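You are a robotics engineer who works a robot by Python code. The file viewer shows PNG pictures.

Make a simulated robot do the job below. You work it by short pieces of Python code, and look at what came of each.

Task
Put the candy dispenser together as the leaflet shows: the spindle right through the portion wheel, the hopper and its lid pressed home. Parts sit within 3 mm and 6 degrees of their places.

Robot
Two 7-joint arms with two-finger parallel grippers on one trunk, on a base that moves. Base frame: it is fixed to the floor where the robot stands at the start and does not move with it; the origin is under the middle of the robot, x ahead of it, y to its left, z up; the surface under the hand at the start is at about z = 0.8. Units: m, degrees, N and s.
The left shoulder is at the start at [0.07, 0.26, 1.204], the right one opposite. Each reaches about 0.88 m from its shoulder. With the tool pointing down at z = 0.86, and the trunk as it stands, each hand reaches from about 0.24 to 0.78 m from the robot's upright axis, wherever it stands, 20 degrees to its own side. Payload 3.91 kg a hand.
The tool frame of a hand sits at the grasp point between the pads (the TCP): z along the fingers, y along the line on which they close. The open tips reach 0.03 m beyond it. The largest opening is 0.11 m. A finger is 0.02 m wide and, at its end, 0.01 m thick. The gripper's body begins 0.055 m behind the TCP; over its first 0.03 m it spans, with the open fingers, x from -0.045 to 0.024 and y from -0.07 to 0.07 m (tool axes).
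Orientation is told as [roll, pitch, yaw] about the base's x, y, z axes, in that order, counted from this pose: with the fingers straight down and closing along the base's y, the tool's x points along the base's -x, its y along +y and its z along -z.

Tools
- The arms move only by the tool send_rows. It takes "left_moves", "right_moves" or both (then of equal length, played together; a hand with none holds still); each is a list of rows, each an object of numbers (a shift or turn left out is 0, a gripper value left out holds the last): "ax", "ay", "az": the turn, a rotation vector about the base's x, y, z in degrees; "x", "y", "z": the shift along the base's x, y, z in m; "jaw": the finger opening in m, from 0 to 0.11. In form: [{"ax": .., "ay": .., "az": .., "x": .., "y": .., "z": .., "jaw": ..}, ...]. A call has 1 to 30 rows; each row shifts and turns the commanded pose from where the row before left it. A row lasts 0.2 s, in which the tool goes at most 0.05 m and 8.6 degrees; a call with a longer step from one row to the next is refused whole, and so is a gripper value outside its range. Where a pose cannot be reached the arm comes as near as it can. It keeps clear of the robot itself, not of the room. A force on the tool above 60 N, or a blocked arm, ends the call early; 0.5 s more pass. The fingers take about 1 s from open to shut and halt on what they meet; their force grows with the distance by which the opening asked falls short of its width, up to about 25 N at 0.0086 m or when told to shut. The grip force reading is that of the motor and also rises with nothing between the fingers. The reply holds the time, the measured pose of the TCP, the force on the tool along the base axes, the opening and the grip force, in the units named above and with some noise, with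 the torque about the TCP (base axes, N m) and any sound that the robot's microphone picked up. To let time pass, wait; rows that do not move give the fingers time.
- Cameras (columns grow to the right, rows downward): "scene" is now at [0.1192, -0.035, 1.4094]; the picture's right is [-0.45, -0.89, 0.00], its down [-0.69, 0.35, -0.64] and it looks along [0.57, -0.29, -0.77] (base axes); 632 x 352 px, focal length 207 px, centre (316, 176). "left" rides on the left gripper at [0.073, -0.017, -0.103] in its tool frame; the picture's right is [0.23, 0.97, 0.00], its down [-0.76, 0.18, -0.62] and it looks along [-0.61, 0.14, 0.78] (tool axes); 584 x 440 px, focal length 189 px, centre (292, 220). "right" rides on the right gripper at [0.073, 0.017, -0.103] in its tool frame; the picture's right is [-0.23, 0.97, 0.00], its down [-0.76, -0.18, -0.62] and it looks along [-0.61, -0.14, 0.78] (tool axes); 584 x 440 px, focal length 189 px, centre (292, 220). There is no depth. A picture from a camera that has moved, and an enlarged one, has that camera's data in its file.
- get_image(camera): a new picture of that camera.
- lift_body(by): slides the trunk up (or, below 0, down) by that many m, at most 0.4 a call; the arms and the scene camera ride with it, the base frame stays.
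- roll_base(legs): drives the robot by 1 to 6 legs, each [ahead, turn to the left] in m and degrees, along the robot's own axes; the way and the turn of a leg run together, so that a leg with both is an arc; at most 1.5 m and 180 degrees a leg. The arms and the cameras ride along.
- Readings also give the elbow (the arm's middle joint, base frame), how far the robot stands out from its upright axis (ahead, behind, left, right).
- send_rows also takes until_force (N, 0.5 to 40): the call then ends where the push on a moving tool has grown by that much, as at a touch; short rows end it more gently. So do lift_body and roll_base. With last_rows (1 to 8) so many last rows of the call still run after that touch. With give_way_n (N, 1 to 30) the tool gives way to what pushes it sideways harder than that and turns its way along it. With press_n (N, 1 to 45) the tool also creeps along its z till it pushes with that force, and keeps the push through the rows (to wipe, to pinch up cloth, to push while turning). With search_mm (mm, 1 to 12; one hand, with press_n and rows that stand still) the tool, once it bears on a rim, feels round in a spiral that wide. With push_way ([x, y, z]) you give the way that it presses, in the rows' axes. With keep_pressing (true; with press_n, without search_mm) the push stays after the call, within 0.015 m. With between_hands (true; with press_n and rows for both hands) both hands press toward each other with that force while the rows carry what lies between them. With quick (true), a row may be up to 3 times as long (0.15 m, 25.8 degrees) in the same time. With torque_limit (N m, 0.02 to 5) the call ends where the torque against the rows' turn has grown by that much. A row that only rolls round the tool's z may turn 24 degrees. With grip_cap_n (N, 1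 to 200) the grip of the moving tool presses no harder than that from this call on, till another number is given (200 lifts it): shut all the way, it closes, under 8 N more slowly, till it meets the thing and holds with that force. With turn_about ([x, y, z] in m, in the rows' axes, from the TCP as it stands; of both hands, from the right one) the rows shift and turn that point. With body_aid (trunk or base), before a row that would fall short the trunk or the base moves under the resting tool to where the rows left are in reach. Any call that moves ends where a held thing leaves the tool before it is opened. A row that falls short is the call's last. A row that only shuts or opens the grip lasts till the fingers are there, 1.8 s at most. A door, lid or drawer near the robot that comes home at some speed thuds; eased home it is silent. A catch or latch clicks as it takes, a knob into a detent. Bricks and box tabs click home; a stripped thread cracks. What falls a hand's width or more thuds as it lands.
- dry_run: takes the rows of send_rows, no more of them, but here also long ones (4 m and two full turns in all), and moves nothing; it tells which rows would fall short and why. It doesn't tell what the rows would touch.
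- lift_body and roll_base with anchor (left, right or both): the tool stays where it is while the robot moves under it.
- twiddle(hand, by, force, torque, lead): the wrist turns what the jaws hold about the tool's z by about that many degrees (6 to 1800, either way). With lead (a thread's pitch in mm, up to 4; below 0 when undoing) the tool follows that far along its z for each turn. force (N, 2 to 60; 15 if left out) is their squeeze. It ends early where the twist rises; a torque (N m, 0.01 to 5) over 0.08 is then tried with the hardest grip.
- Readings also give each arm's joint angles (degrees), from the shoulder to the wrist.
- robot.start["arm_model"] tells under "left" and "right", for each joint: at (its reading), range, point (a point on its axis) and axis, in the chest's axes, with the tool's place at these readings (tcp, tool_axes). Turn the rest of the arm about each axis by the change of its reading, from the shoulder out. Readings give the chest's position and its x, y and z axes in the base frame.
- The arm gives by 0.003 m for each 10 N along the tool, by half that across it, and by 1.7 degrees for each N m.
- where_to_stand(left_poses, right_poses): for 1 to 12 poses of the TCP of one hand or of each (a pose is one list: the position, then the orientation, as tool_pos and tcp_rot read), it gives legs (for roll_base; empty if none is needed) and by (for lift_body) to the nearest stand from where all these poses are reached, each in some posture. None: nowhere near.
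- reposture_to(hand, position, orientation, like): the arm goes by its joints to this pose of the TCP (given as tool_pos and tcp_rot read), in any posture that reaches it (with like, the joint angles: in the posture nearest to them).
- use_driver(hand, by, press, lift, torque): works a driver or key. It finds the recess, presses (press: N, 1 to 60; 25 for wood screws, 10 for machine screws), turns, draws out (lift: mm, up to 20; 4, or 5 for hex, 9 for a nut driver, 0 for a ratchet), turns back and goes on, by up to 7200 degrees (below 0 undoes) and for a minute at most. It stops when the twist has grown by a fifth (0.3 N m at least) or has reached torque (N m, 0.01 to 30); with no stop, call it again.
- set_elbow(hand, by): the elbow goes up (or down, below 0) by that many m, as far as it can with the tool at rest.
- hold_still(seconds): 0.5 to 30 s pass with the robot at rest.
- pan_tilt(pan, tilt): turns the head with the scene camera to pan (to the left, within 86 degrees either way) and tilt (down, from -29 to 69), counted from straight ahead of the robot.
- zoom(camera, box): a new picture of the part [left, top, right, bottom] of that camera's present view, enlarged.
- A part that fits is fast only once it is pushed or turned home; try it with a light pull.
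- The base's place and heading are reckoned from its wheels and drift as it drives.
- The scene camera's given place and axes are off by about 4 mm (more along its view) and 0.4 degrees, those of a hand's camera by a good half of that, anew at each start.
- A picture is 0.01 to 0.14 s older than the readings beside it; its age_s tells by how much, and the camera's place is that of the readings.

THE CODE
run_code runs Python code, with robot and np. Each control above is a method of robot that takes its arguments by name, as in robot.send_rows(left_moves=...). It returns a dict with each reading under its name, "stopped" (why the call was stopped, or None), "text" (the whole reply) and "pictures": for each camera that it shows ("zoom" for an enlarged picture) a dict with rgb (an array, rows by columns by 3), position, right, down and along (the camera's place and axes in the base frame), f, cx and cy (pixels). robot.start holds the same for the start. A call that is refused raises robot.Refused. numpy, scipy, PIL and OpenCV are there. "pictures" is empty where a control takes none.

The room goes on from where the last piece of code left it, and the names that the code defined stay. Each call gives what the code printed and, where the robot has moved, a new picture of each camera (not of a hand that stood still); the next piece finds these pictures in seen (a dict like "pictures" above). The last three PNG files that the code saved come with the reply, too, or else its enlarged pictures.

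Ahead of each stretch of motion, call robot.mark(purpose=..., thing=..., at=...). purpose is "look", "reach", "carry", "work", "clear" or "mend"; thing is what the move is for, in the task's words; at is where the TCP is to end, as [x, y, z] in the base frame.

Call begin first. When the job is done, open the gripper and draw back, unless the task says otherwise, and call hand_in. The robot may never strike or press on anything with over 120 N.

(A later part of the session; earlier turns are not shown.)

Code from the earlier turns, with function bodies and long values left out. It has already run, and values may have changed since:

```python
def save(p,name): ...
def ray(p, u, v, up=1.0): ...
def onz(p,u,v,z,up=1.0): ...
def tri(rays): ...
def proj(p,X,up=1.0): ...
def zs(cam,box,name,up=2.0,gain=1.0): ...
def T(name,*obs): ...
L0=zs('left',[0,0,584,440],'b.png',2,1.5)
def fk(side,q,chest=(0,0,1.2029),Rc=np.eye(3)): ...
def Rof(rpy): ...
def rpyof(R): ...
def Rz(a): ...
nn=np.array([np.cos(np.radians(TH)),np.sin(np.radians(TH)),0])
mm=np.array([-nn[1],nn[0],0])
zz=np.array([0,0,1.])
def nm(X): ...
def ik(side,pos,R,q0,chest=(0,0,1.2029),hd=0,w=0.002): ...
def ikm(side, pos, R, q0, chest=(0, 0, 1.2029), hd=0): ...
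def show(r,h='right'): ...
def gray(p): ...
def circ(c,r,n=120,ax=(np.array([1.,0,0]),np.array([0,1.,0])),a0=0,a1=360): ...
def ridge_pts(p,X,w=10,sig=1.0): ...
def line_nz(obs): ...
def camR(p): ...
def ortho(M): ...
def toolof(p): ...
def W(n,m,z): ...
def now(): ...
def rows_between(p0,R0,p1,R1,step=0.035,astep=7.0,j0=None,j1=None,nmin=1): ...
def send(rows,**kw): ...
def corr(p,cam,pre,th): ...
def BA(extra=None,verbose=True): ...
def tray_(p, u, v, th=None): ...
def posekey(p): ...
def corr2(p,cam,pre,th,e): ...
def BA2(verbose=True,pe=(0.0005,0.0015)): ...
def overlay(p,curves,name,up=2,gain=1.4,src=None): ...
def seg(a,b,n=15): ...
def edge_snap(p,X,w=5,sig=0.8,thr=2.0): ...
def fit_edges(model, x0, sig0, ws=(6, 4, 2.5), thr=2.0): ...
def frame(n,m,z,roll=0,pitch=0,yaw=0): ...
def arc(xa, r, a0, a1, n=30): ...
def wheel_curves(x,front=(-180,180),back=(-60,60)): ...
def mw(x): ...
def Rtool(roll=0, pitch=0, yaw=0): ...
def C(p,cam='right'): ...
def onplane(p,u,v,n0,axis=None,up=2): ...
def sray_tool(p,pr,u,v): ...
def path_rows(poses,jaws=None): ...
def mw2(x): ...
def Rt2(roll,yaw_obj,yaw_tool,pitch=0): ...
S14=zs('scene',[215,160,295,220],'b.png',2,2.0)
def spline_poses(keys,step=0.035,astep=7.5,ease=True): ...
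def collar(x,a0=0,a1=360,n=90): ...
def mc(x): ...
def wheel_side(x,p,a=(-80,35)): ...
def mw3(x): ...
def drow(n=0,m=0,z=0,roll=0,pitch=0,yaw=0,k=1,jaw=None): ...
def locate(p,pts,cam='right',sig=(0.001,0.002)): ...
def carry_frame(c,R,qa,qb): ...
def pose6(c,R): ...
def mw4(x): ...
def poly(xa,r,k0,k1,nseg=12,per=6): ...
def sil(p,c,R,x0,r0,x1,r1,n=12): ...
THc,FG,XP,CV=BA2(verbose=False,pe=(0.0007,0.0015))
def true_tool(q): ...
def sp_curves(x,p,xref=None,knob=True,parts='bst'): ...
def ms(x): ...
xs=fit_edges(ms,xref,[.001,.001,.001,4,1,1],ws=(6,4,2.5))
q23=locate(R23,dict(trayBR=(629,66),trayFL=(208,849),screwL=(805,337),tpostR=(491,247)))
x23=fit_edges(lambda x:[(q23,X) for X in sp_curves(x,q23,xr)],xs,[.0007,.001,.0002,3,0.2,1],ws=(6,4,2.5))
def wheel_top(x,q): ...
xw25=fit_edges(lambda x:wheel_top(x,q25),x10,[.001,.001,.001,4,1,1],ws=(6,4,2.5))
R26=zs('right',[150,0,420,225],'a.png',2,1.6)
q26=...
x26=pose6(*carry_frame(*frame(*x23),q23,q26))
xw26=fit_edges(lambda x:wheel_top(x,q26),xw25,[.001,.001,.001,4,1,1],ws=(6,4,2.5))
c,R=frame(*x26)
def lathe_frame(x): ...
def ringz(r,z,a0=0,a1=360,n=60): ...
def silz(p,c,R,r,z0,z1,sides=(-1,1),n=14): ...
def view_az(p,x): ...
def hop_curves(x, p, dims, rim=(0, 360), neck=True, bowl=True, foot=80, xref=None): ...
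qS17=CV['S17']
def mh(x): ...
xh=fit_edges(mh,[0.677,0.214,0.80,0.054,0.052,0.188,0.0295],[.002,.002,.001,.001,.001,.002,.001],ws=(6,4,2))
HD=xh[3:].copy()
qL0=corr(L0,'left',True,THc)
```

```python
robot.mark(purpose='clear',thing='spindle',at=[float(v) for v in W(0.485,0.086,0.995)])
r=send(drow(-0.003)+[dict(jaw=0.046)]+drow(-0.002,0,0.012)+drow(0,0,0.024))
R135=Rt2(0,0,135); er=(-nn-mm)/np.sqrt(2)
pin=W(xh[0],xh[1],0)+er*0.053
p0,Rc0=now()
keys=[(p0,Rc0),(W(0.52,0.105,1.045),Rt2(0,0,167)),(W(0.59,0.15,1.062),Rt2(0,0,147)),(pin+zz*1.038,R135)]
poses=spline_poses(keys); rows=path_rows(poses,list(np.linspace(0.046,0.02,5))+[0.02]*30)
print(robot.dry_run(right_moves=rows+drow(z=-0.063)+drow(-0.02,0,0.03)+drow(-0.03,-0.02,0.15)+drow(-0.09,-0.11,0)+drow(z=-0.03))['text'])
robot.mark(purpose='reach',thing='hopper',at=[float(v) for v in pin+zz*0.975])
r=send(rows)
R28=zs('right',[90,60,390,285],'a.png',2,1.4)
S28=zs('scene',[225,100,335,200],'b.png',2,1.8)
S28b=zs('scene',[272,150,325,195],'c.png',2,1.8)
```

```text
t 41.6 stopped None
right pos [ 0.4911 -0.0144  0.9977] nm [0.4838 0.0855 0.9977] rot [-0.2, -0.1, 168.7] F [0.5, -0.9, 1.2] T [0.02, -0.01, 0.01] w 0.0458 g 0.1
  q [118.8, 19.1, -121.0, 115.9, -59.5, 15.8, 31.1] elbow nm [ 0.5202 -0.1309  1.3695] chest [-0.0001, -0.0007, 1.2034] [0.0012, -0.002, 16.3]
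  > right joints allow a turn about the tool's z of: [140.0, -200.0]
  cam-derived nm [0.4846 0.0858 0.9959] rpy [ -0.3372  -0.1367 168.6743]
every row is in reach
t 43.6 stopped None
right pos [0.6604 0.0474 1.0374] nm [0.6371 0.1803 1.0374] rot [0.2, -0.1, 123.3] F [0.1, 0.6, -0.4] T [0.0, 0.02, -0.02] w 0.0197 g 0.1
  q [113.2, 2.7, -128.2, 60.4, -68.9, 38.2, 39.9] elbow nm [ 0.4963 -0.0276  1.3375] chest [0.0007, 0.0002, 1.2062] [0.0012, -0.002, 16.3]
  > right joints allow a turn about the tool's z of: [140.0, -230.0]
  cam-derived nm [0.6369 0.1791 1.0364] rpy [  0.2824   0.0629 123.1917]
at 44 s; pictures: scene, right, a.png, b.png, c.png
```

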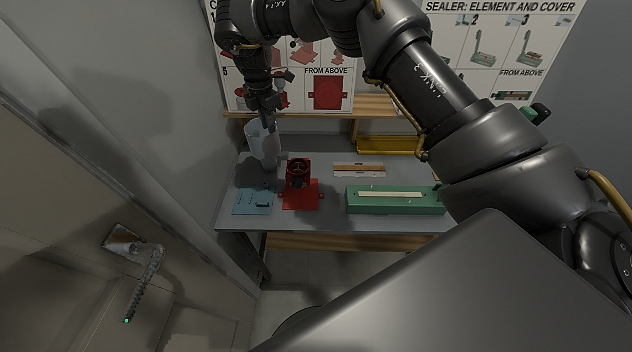

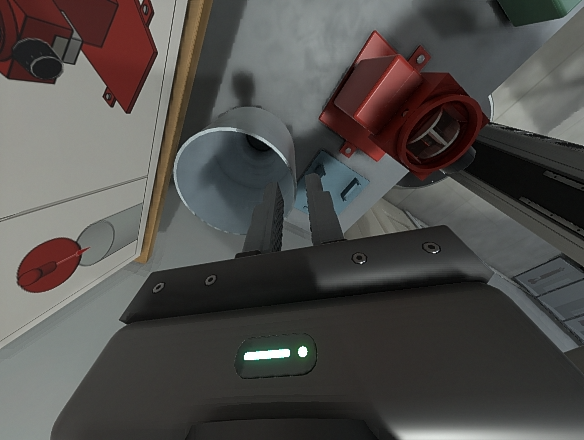

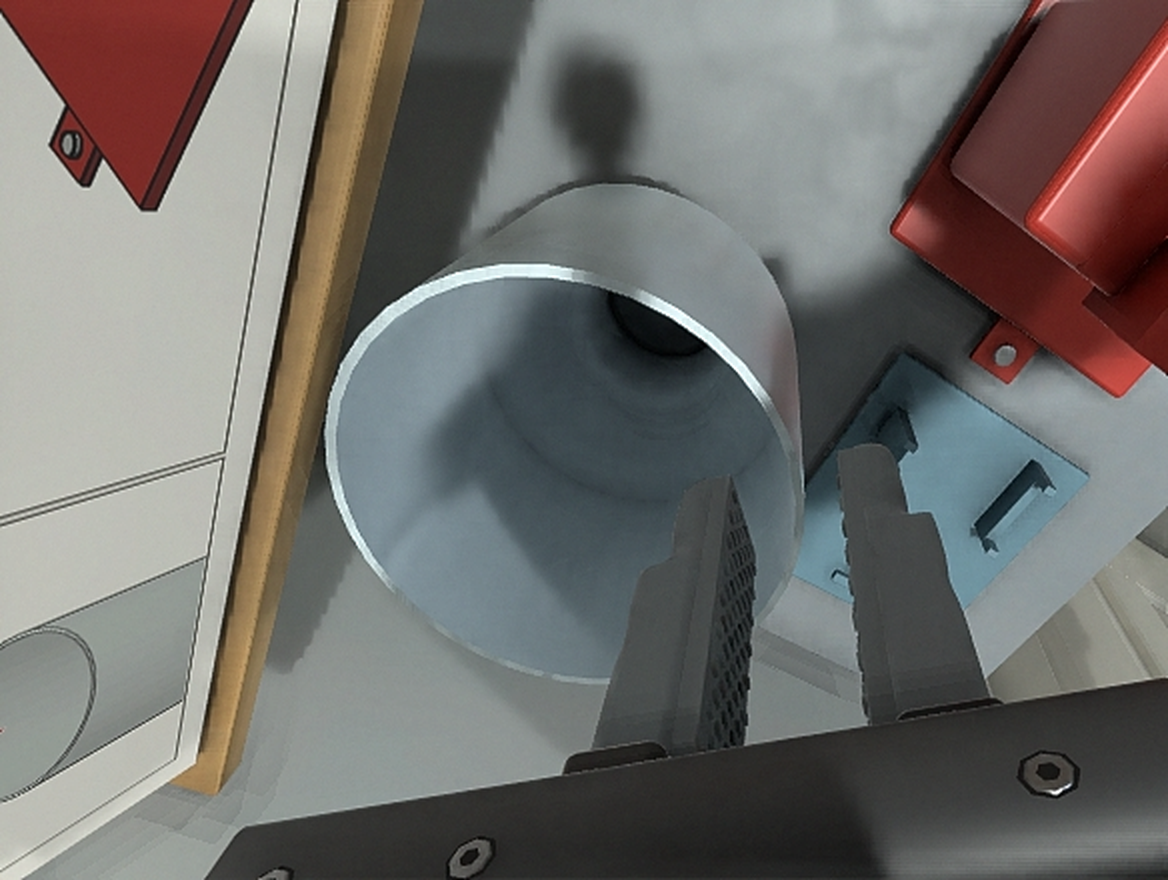

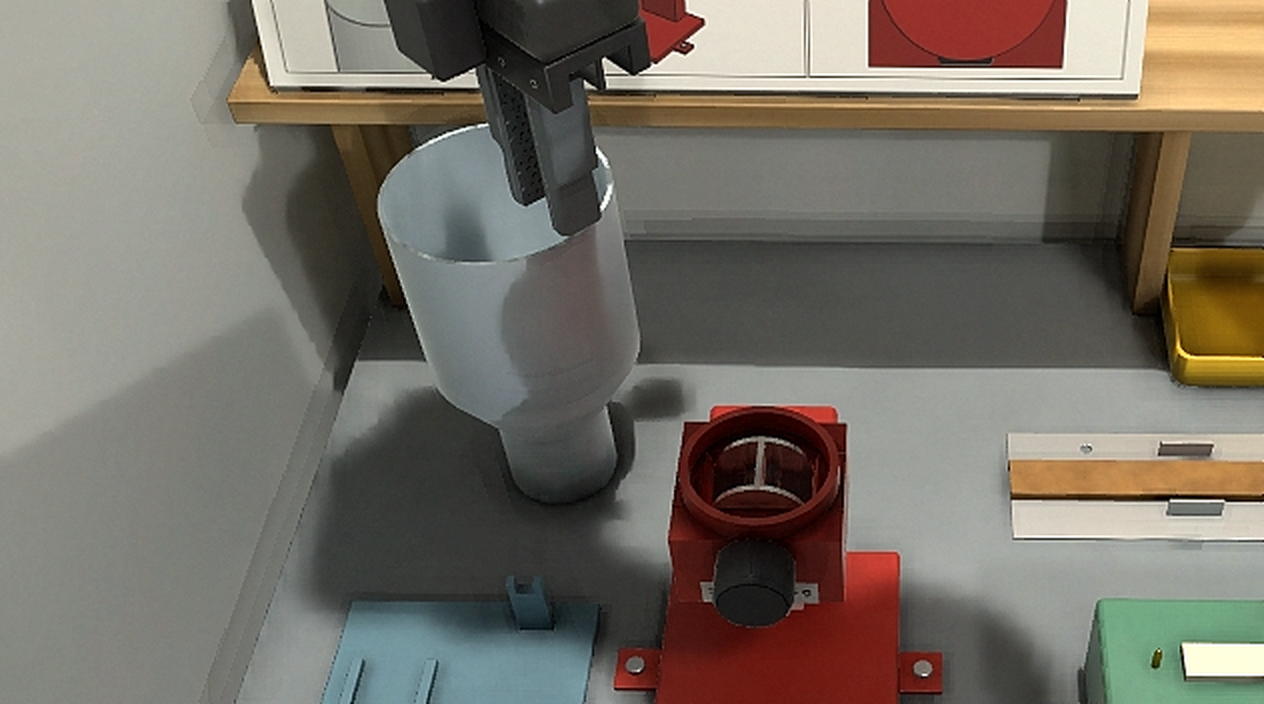

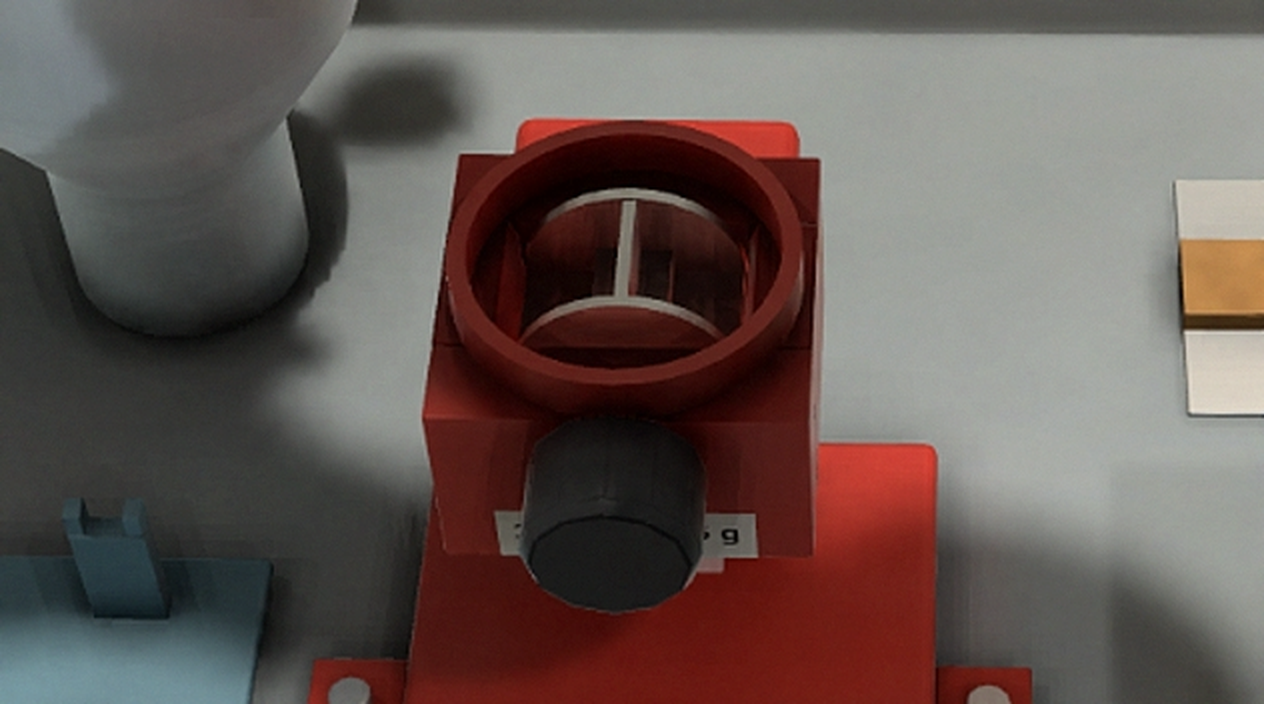

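```python
qs28=locate(S28b,dict(topFL=(423,417),topBL=(459,154),topBR=(820,158),botFR=(813,556),botFL=(444,552)),'scene')
def knob_curves(x,q):
    c,R=frame(x[0],x[1],x[2],x[3],0,0)
    L=poly(-0.0215,0.0169,3,9)+poly(-0.024,0.0148,-3,3)+poly(-0.0025,0.0169,-2,2)
    return [(q,c+X@R.T) for X in L]
c,R=frame(0.5,0.086,0.935); overlay(qs28,[X for p,X in knob_curves([0.5,0.086,0.935,0],qs28)],'a.png',gain=2.2)
c,R=frame(*xs); overlay(C(S14,'scene'),[X for p,X in knob_curves([xs[0],xs[1],xs[2],0],C(S14,'scene'))],'b.png',gain=2.2)
q28=locate(R28,dict(screwL=(1005,355),trayBR=(903,352),trayFR=(1089,477)))
def mh2(x):
    xx=np.r_[x[:3],0,0]
    return [(q28,X) for X in hop_curves(xx,q28,HD,rim=(-110,130),neck=False,foot=0,bowl=False)]
xh2=fit_edges(mh2,xh[:3],[.002,.002,.001],ws=(8,5,2.5)); print(xh2)
t28,Rt28=true_tool(q28); print(nm(t28),rpyof(Rt28))
overlay(q28,[X for p,X in mh2(xh2)],'c.png')
print('ledge',line_nz([(CV['L4'],0,535),(CV['L2'],0,630),(q28,390,0),(q28,218,790),(C(S28,'scene'),300,103),(C(S28,'scene'),900,107)]))
print('ledge low',line_nz([(CV['L4'],0,513),(CV['L2'],0,608),(q28,423,0),(q28,240,770),(C(S28,'scene'),300,124),(C(S28,'scene'),900,130)]))
```

```text
cam err [ 0.16  0.11 -0.28] [0.   0.01 0.  ] res [-0.2 -0.2  0.3 -0.  -0.5 -0.  -1.3  0.3  2.8 -0.1]
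cam err [-0.62 -0.13  0.34] [-0.01  0.06  0.02] res [-0.1  0.5 -0.1 -0.1  1.   0.1]
n 116 median px 0.11064267818603223
[0.6734 0.2163 0.8001]
[0.6362 0.1789 1.0368] [  0.3325   0.0217 123.2109]
ledge (array([0.7283, 0.9986]), array([-0.1458, -0.5758,  0.3276, -0.0373, -0.2394,  0.7031]))
ledge low (array([0.7286, 0.9871]), array([ 0.6483,  1.8554, -0.2065, -0.801 , -0.8344, -0.7786]))
at 44 s; pictures: a.png, b.png, c.png
```

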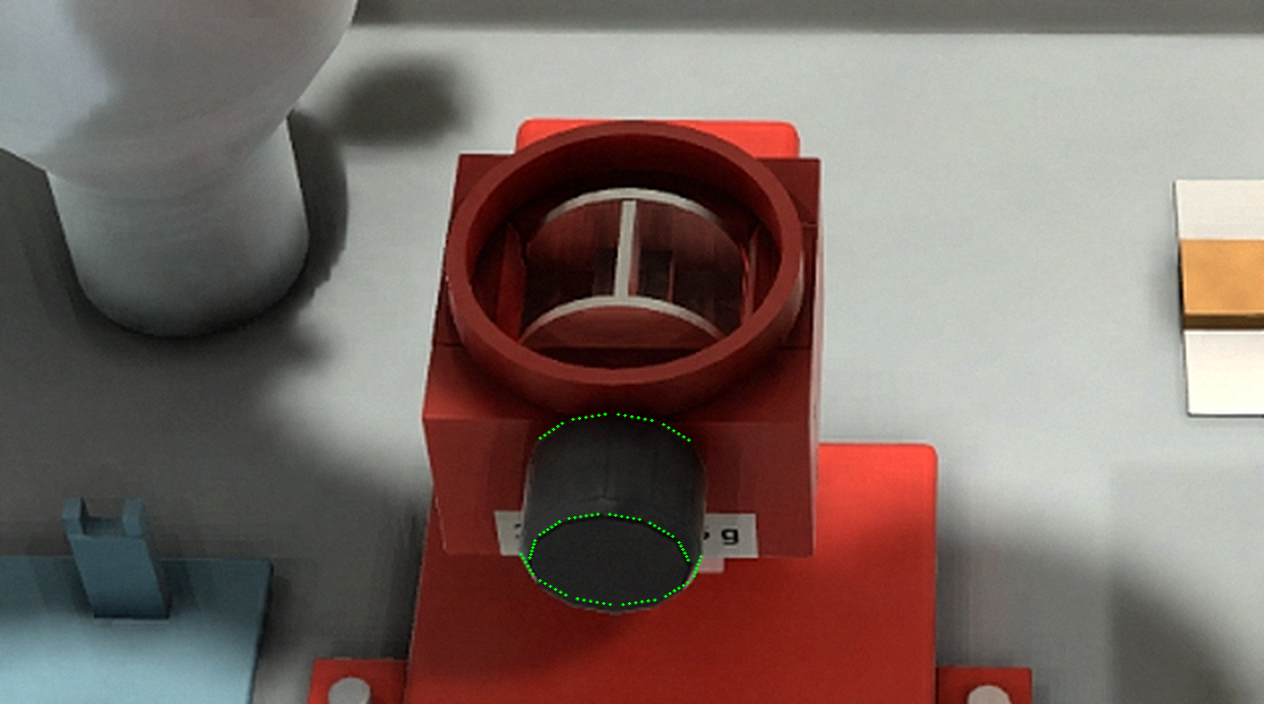

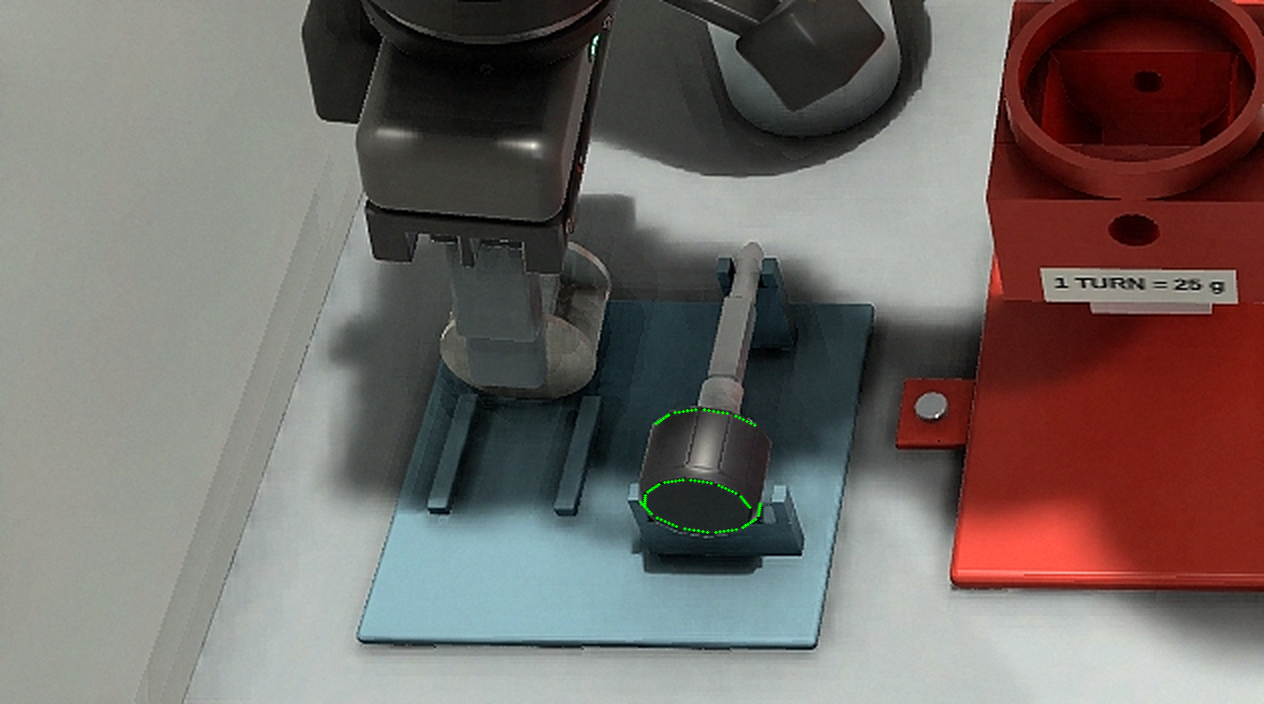

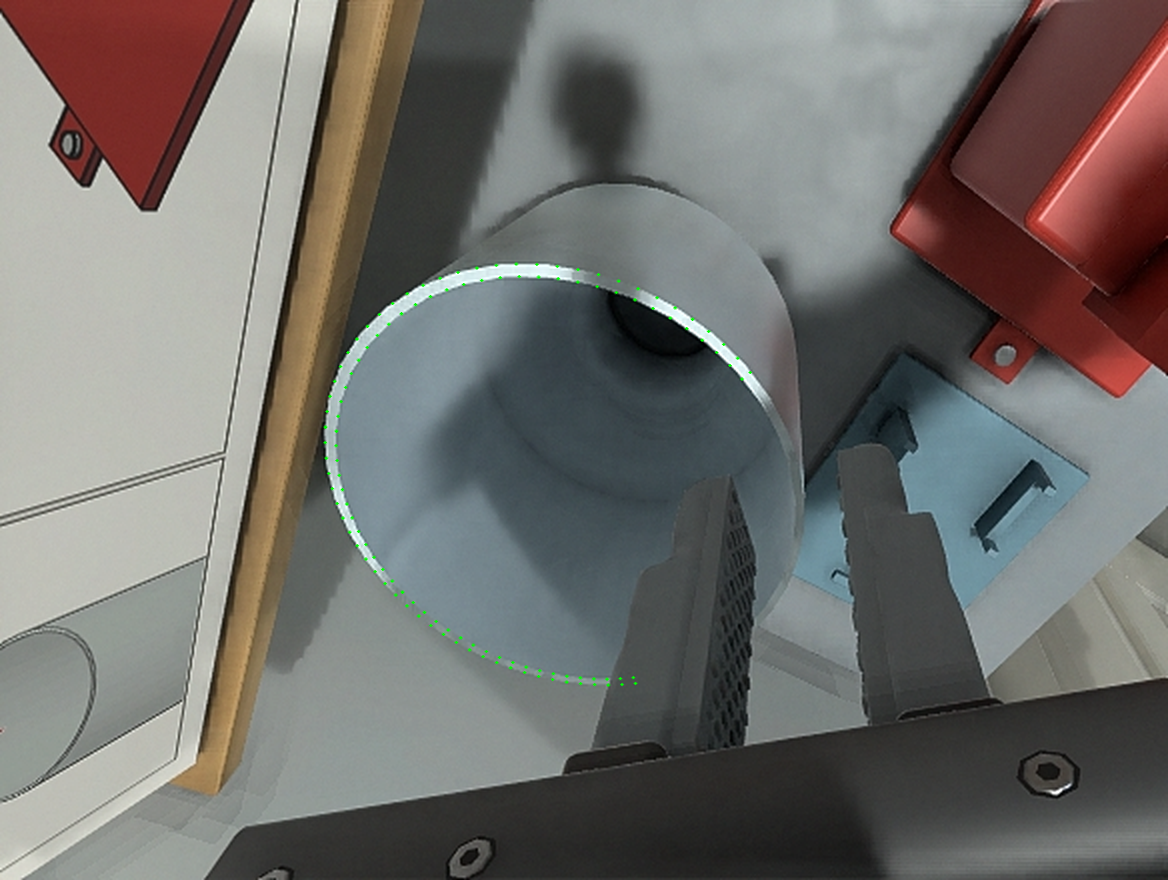

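```python
pin=W(0.6735,0.2162,0)+er*0.053
r=send(rows_between(t28,Rt28,pin+zz*1.022,R135,step=0.006)+drow(z=-0.006,k=3),until_force=2.5)
R29=zs('right',[90,60,390,285],'a.png',2,1.4)
S29=zs('scene',[225,100,335,200],'b.png',2,1.8)
q29=C(R29)
def mh3(x,q): return [(q,X) for X in hop_curves(x,q,HD,rim=(-110,130),neck=False,foot=0,bowl=False)]
x29=fit_edges(lambda x:mh3(np.r_[x,0,0],q29),xh2,[.002,.002,.002],ws=(8,5,2.5)); print(x29)
```

```text
t 45.2 stopped None
right pos [0.6595 0.0432 1.0173] nm [0.637  0.176  1.0173] rot [-0.5, 0.2, 123.3] F [-0.3, -0.1, 0.0] T [-0.01, 0.0, -0.03] w 0.0197 g 0.1
  q [111.3, 4.1, -126.7, 62.9, -67.4, 34.2, 41.8] elbow nm [ 0.4988 -0.032   1.323 ] chest [0.0011, 0.0002, 1.2062] [0.0012, -0.002, 16.3]
  > right joints allow a turn about the tool's z of: [140.0, -230.0]
  cam-derived nm [0.6363 0.1778 1.016 ] rpy [ -0.4491   0.0048 123.301 ]
n 117 median px 0.11314163188107783
[0.6736 0.2162 0.8001]
at 45 s; pictures: scene, right, a.png, b.png
```

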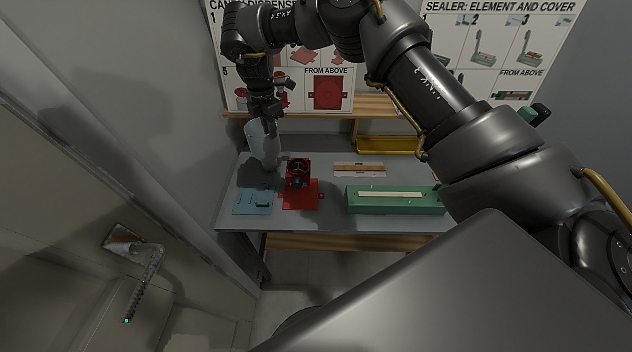

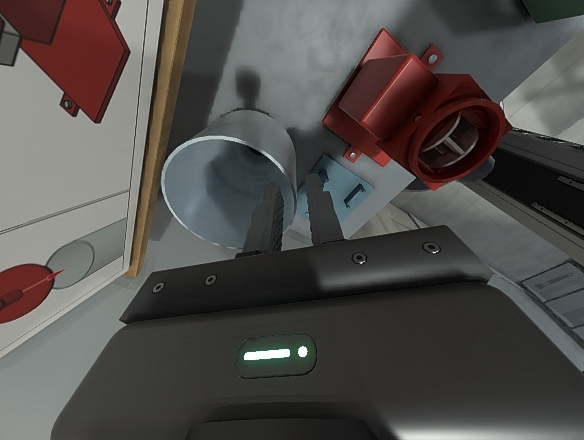

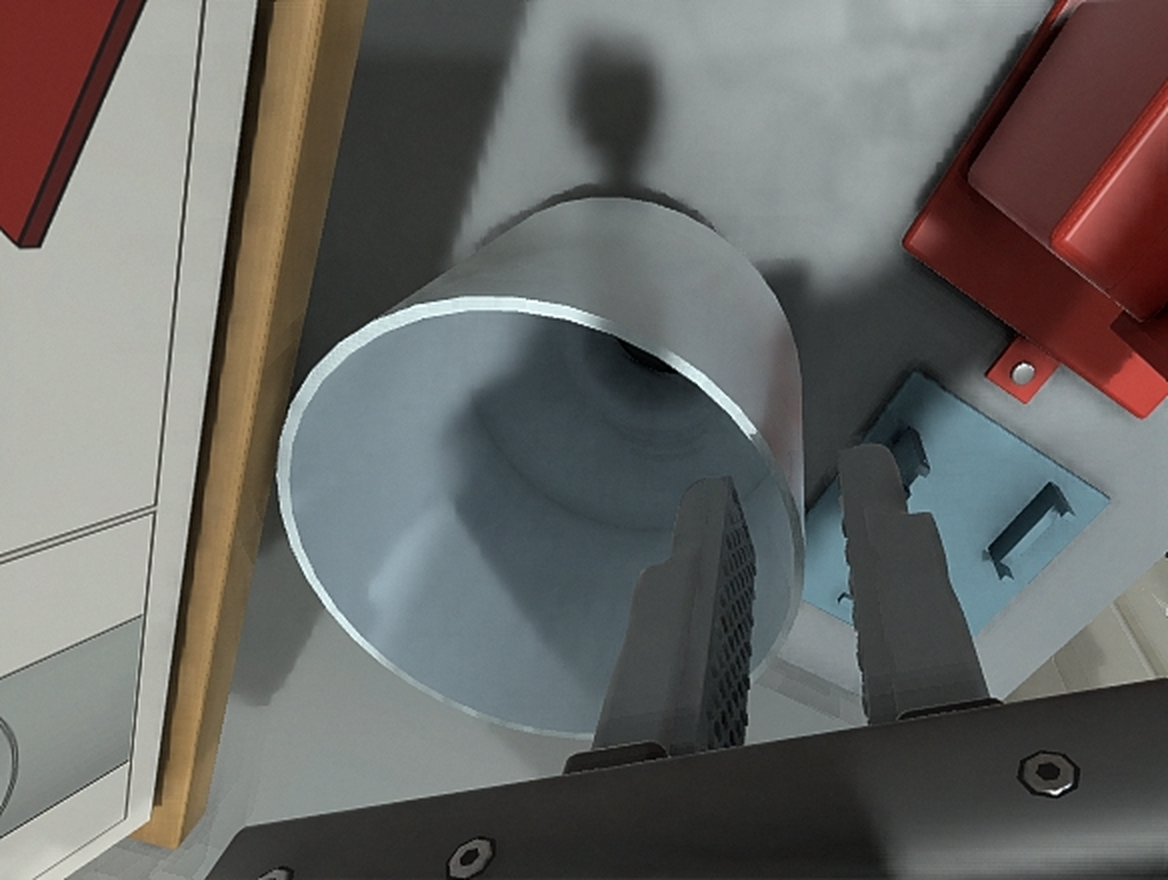

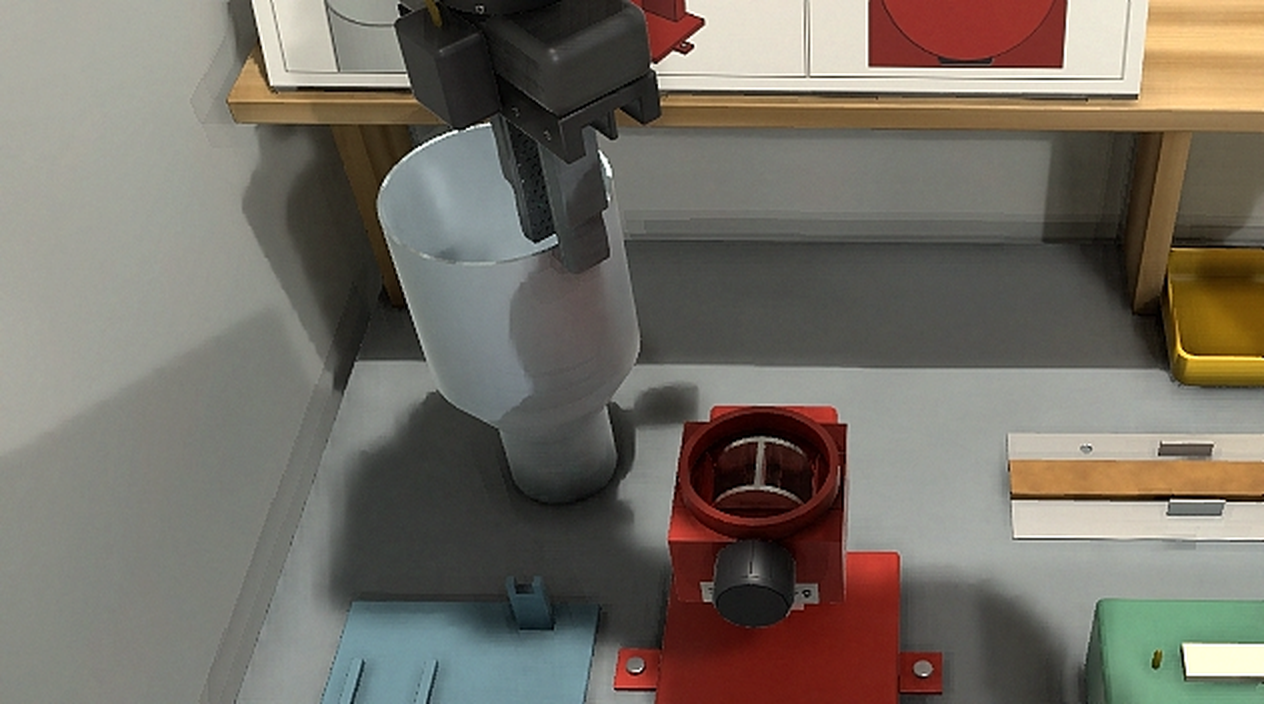

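```python
rows=drow(0,0.0006,-0.042,k=9)
for i,row in enumerate(rows): row['ax']+=0.3/9; row['jaw']=0.02 if i<4 else 0.012
r=send(rows,until_force=2.5)
R30=zs('right',[60,80,360,305],'a.png',2,1.4)
S30=zs('scene',[225,100,335,200],'b.png',2,1.8)
q30=C(R30); x30=fit_edges(lambda x:[(q30,X) for X in hop_curves(np.r_[x,0,0],q30,HD,rim=(-100,60),neck=False,foot=0,bowl=False)],xh2,[.002,.002,.002],ws=(8,5,2.5)); print(x30)
t30,Rt30=true_tool(q30); print('hopper axis in tool',Rt30.T@(W(*x30)+zz*HD[2]-t30))
```

```text
t 47.6 stopped None
right pos [0.6608 0.0468 0.9762] nm [0.6376 0.1798 0.9762] rot [-0.4, 0.1, 123.2] F [-0.4, 0.8, -1.1] T [0.0, -0.01, 0.01] w 0.0118 g 0.0
  q [107.5, 4.0, -128.2, 63.3, -63.3, 31.4, 43.9] elbow nm [ 0.5094 -0.0291  1.3024] chest [0.0001, 0.0003, 1.2076] [0.0012, -0.002, 16.3]
  > right joints allow a turn about the tool's z of: [140.0, -230.0]
  cam-derived nm [0.6364 0.1792 0.9744] rpy [ -0.43     0.0554 123.239 ]
n 119 median px 0.10277924002860458
[0.6737 0.216  0.8006]
hopper axis in tool [ 0.0003 -0.0525 -0.0149]
at 48 s; pictures: scene, right, a.png, b.png
```

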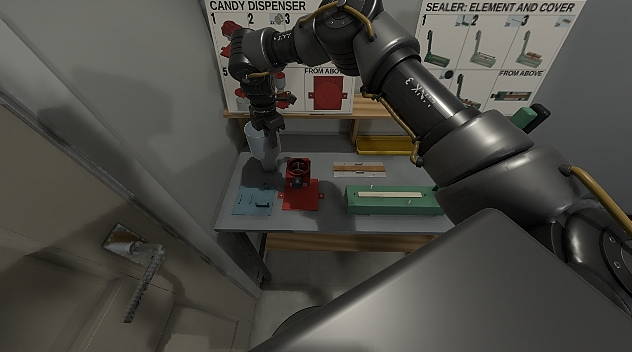

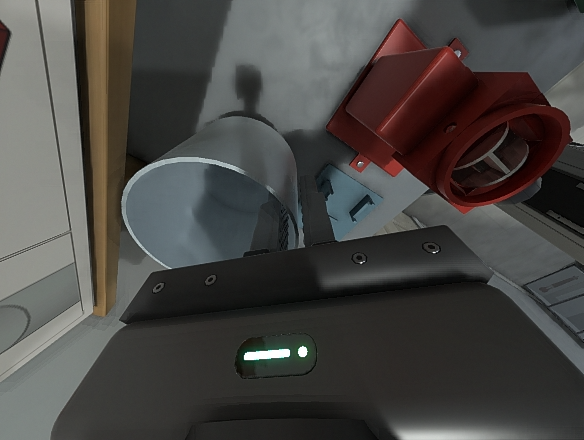

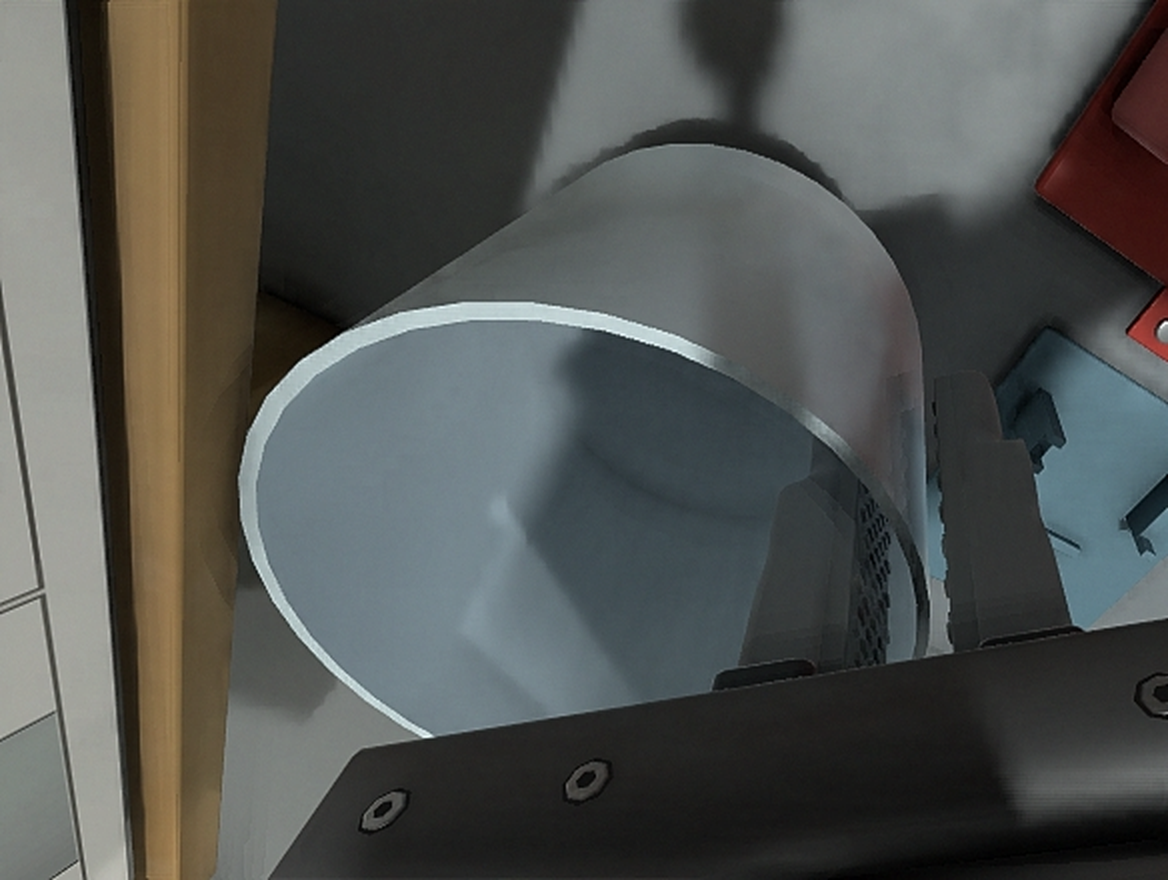

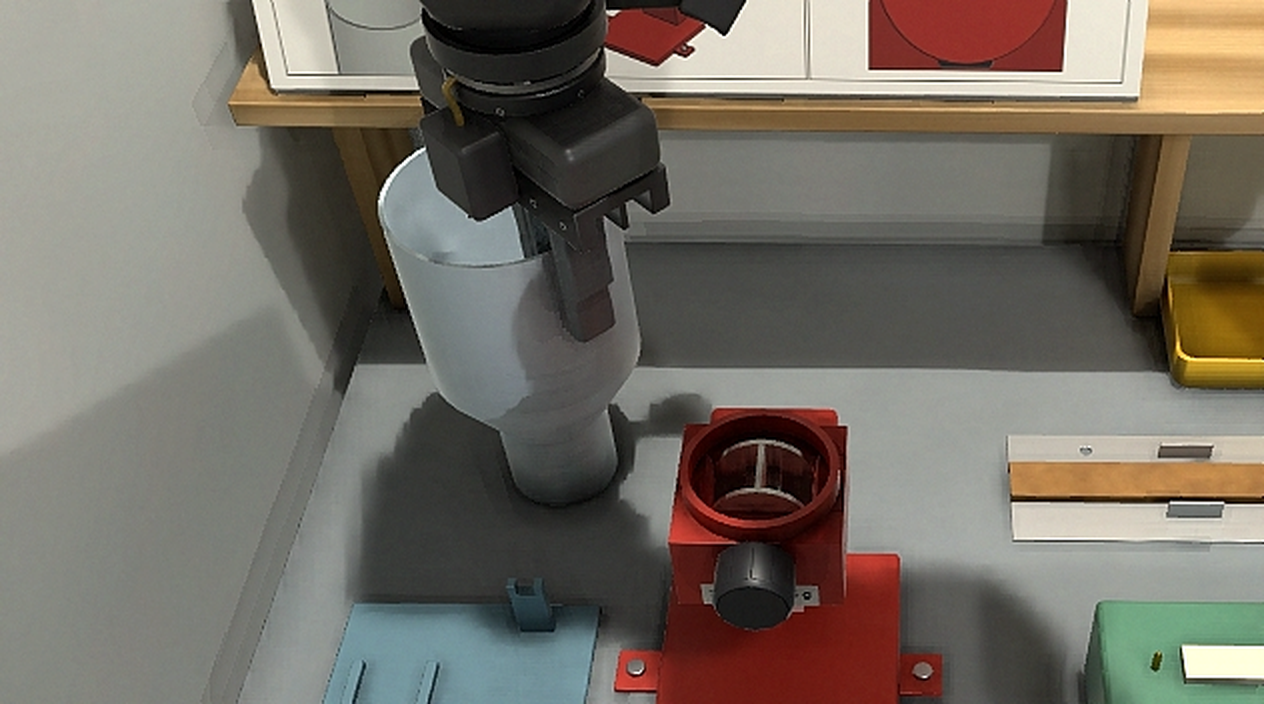

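```python
r=send([dict(jaw=0.006),dict(jaw=0.0)],grip_cap_n=25)
R31=zs('right',[60,80,360,305],'a.png',2,1.4)
S31=zs('scene',[225,100,335,200],'b.png',2,1.8)
```

```text
t 48.7 stopped None
right pos [0.6612 0.0467 0.9763] nm [0.638  0.1798 0.9763] rot [-0.4, 0.0, 123.2] F [0.6, -0.4, -0.4] T [-0.03, 0.05, -0.03] w 0.0041 g 24.9
  q [107.5, 3.9, -128.4, 63.0, -63.4, 31.7, 43.7] elbow nm [ 0.5104 -0.0227  1.3034] chest [0.0003, 0.0003, 1.2076] [0.0012, -0.002, 16.3]
  > right joints allow a turn about the tool's z of: [140.0, -230.0]
  cam-derived nm [0.6375 0.1792 0.9743] rpy [ -0.3146   0.0017 123.1311]
at 49 s; pictures: scene, right, a.png, b.png
```

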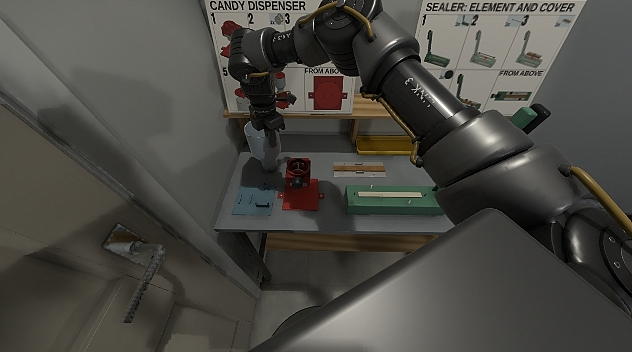

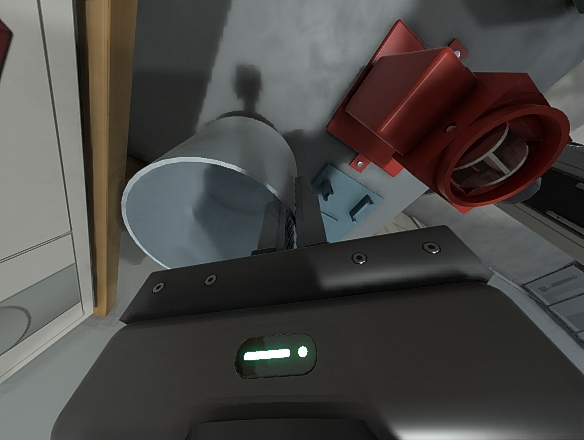

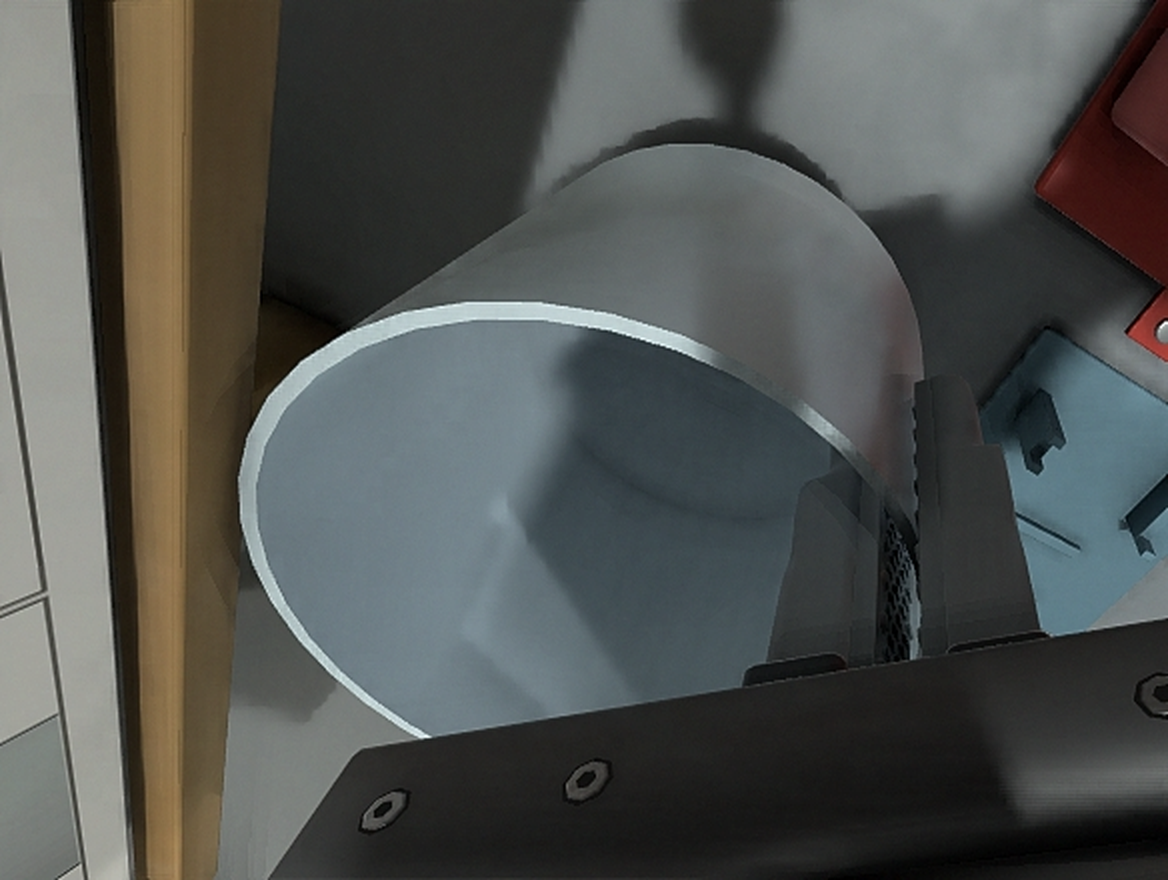

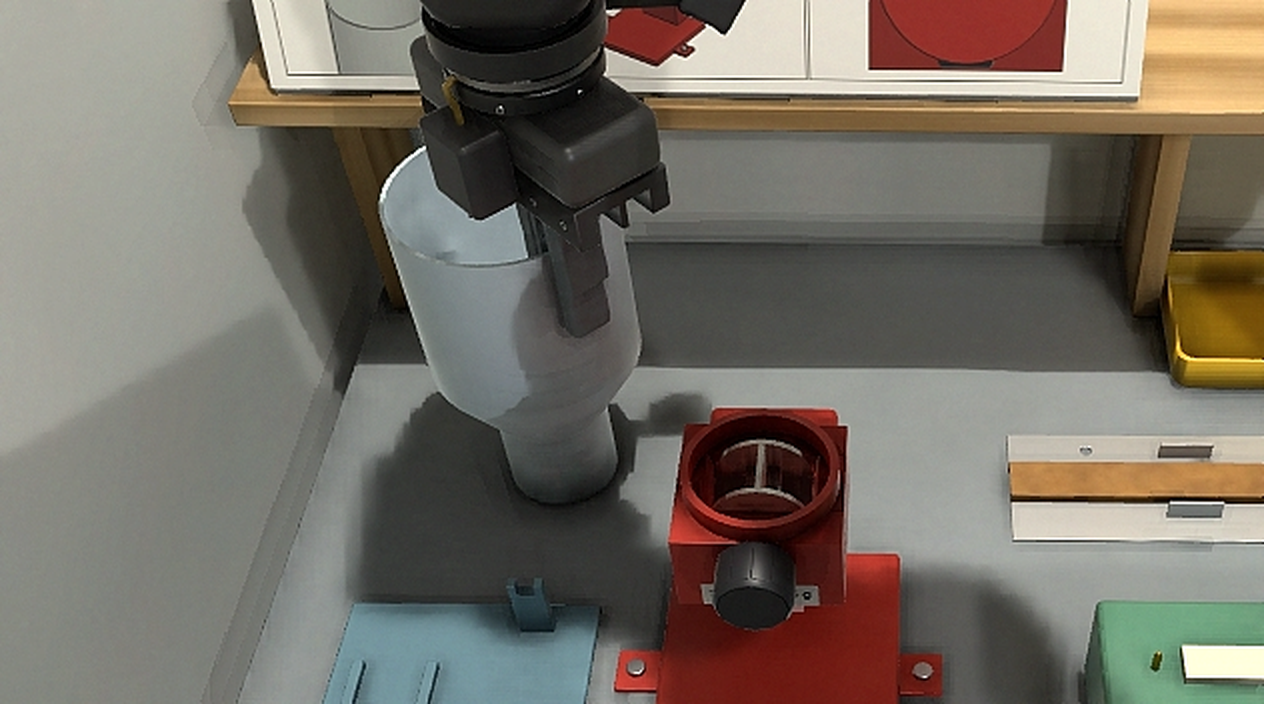

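```python
t31,Rt31=true_tool(C(R31)); t31=(t31+t30)/2+W(0.0004,0,0)
off=t31-W(0.674,0.2162,0.8003)
keys=[(W(0.668,0.216,0.8033)+off,Rt31),(W(0.655,0.216,0.825)+off,Rt31),(W(0.635,0.208,0.905)+off,Rt31),(W(0.60,0.172,0.975)+off,Rt31),(W(0.558,0.118,0.987)+off,Rt31),(W(0.534,0.086,0.969)+off,Rt31)]
poses=[(t31,Rt31)]+spline_poses(keys,step=0.03); print(np.array([nm(p-off) for p,R in poses]))
robot.mark(purpose='carry',thing='hopper',at=[float(v) for v in W(0.534,0.086,0.9466)+off])
r=send(path_rows(poses))
R32=zs('right',[60,80,360,305],'a.png',2,1.4)
S32=zs('scene',[250,75,340,195],'b.png',2,1.8)
S32b=zs('scene',[272,145,325,190],'c.png',2,1.8)
```

```text
[[0.674  0.2162 0.8003]
 [0.668  0.216  0.8033]
 [0.6604 0.2161 0.8152]
 [0.6487 0.2156 0.841 ]
 [0.6421 0.2137 0.8684]
 [0.637  0.2098 0.896 ]
 [0.63   0.2034 0.9227]
 [0.6198 0.1936 0.9472]
 [0.6066 0.1796 0.9679]
 [0.5909 0.1609 0.9821]
 [0.574  0.1393 0.9887]
 [0.5571 0.1168 0.9866]
 [0.5414 0.0959 0.9759]
 [0.534  0.086  0.969 ]]
t 52.0 stopped None
right pos [ 0.4977 -0.0531  1.1449] nm [0.4981 0.0489 1.1449] rot [-0.4, 0.0, 123.2] F [0.3, 0.3, -1.4] T [-0.06, 0.07, 0.0] w 0.0041 g 24.9
  q [136.6, 25.1, -117.5, 114.4, -67.4, 35.3, 69.2] elbow nm [ 0.472  -0.1991  1.4551] chest [0.0017, 0.0005, 1.2043] [0.0012, -0.002, 16.3]
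  > right joints allow a turn about the tool's z of: [100.0, -240.0]
  cam-derived nm [0.4961 0.0486 1.144 ] rpy [ -0.2348   0.0936 123.1364]
at 52 s; pictures: scene, right, a.png, b.png, c.png
```

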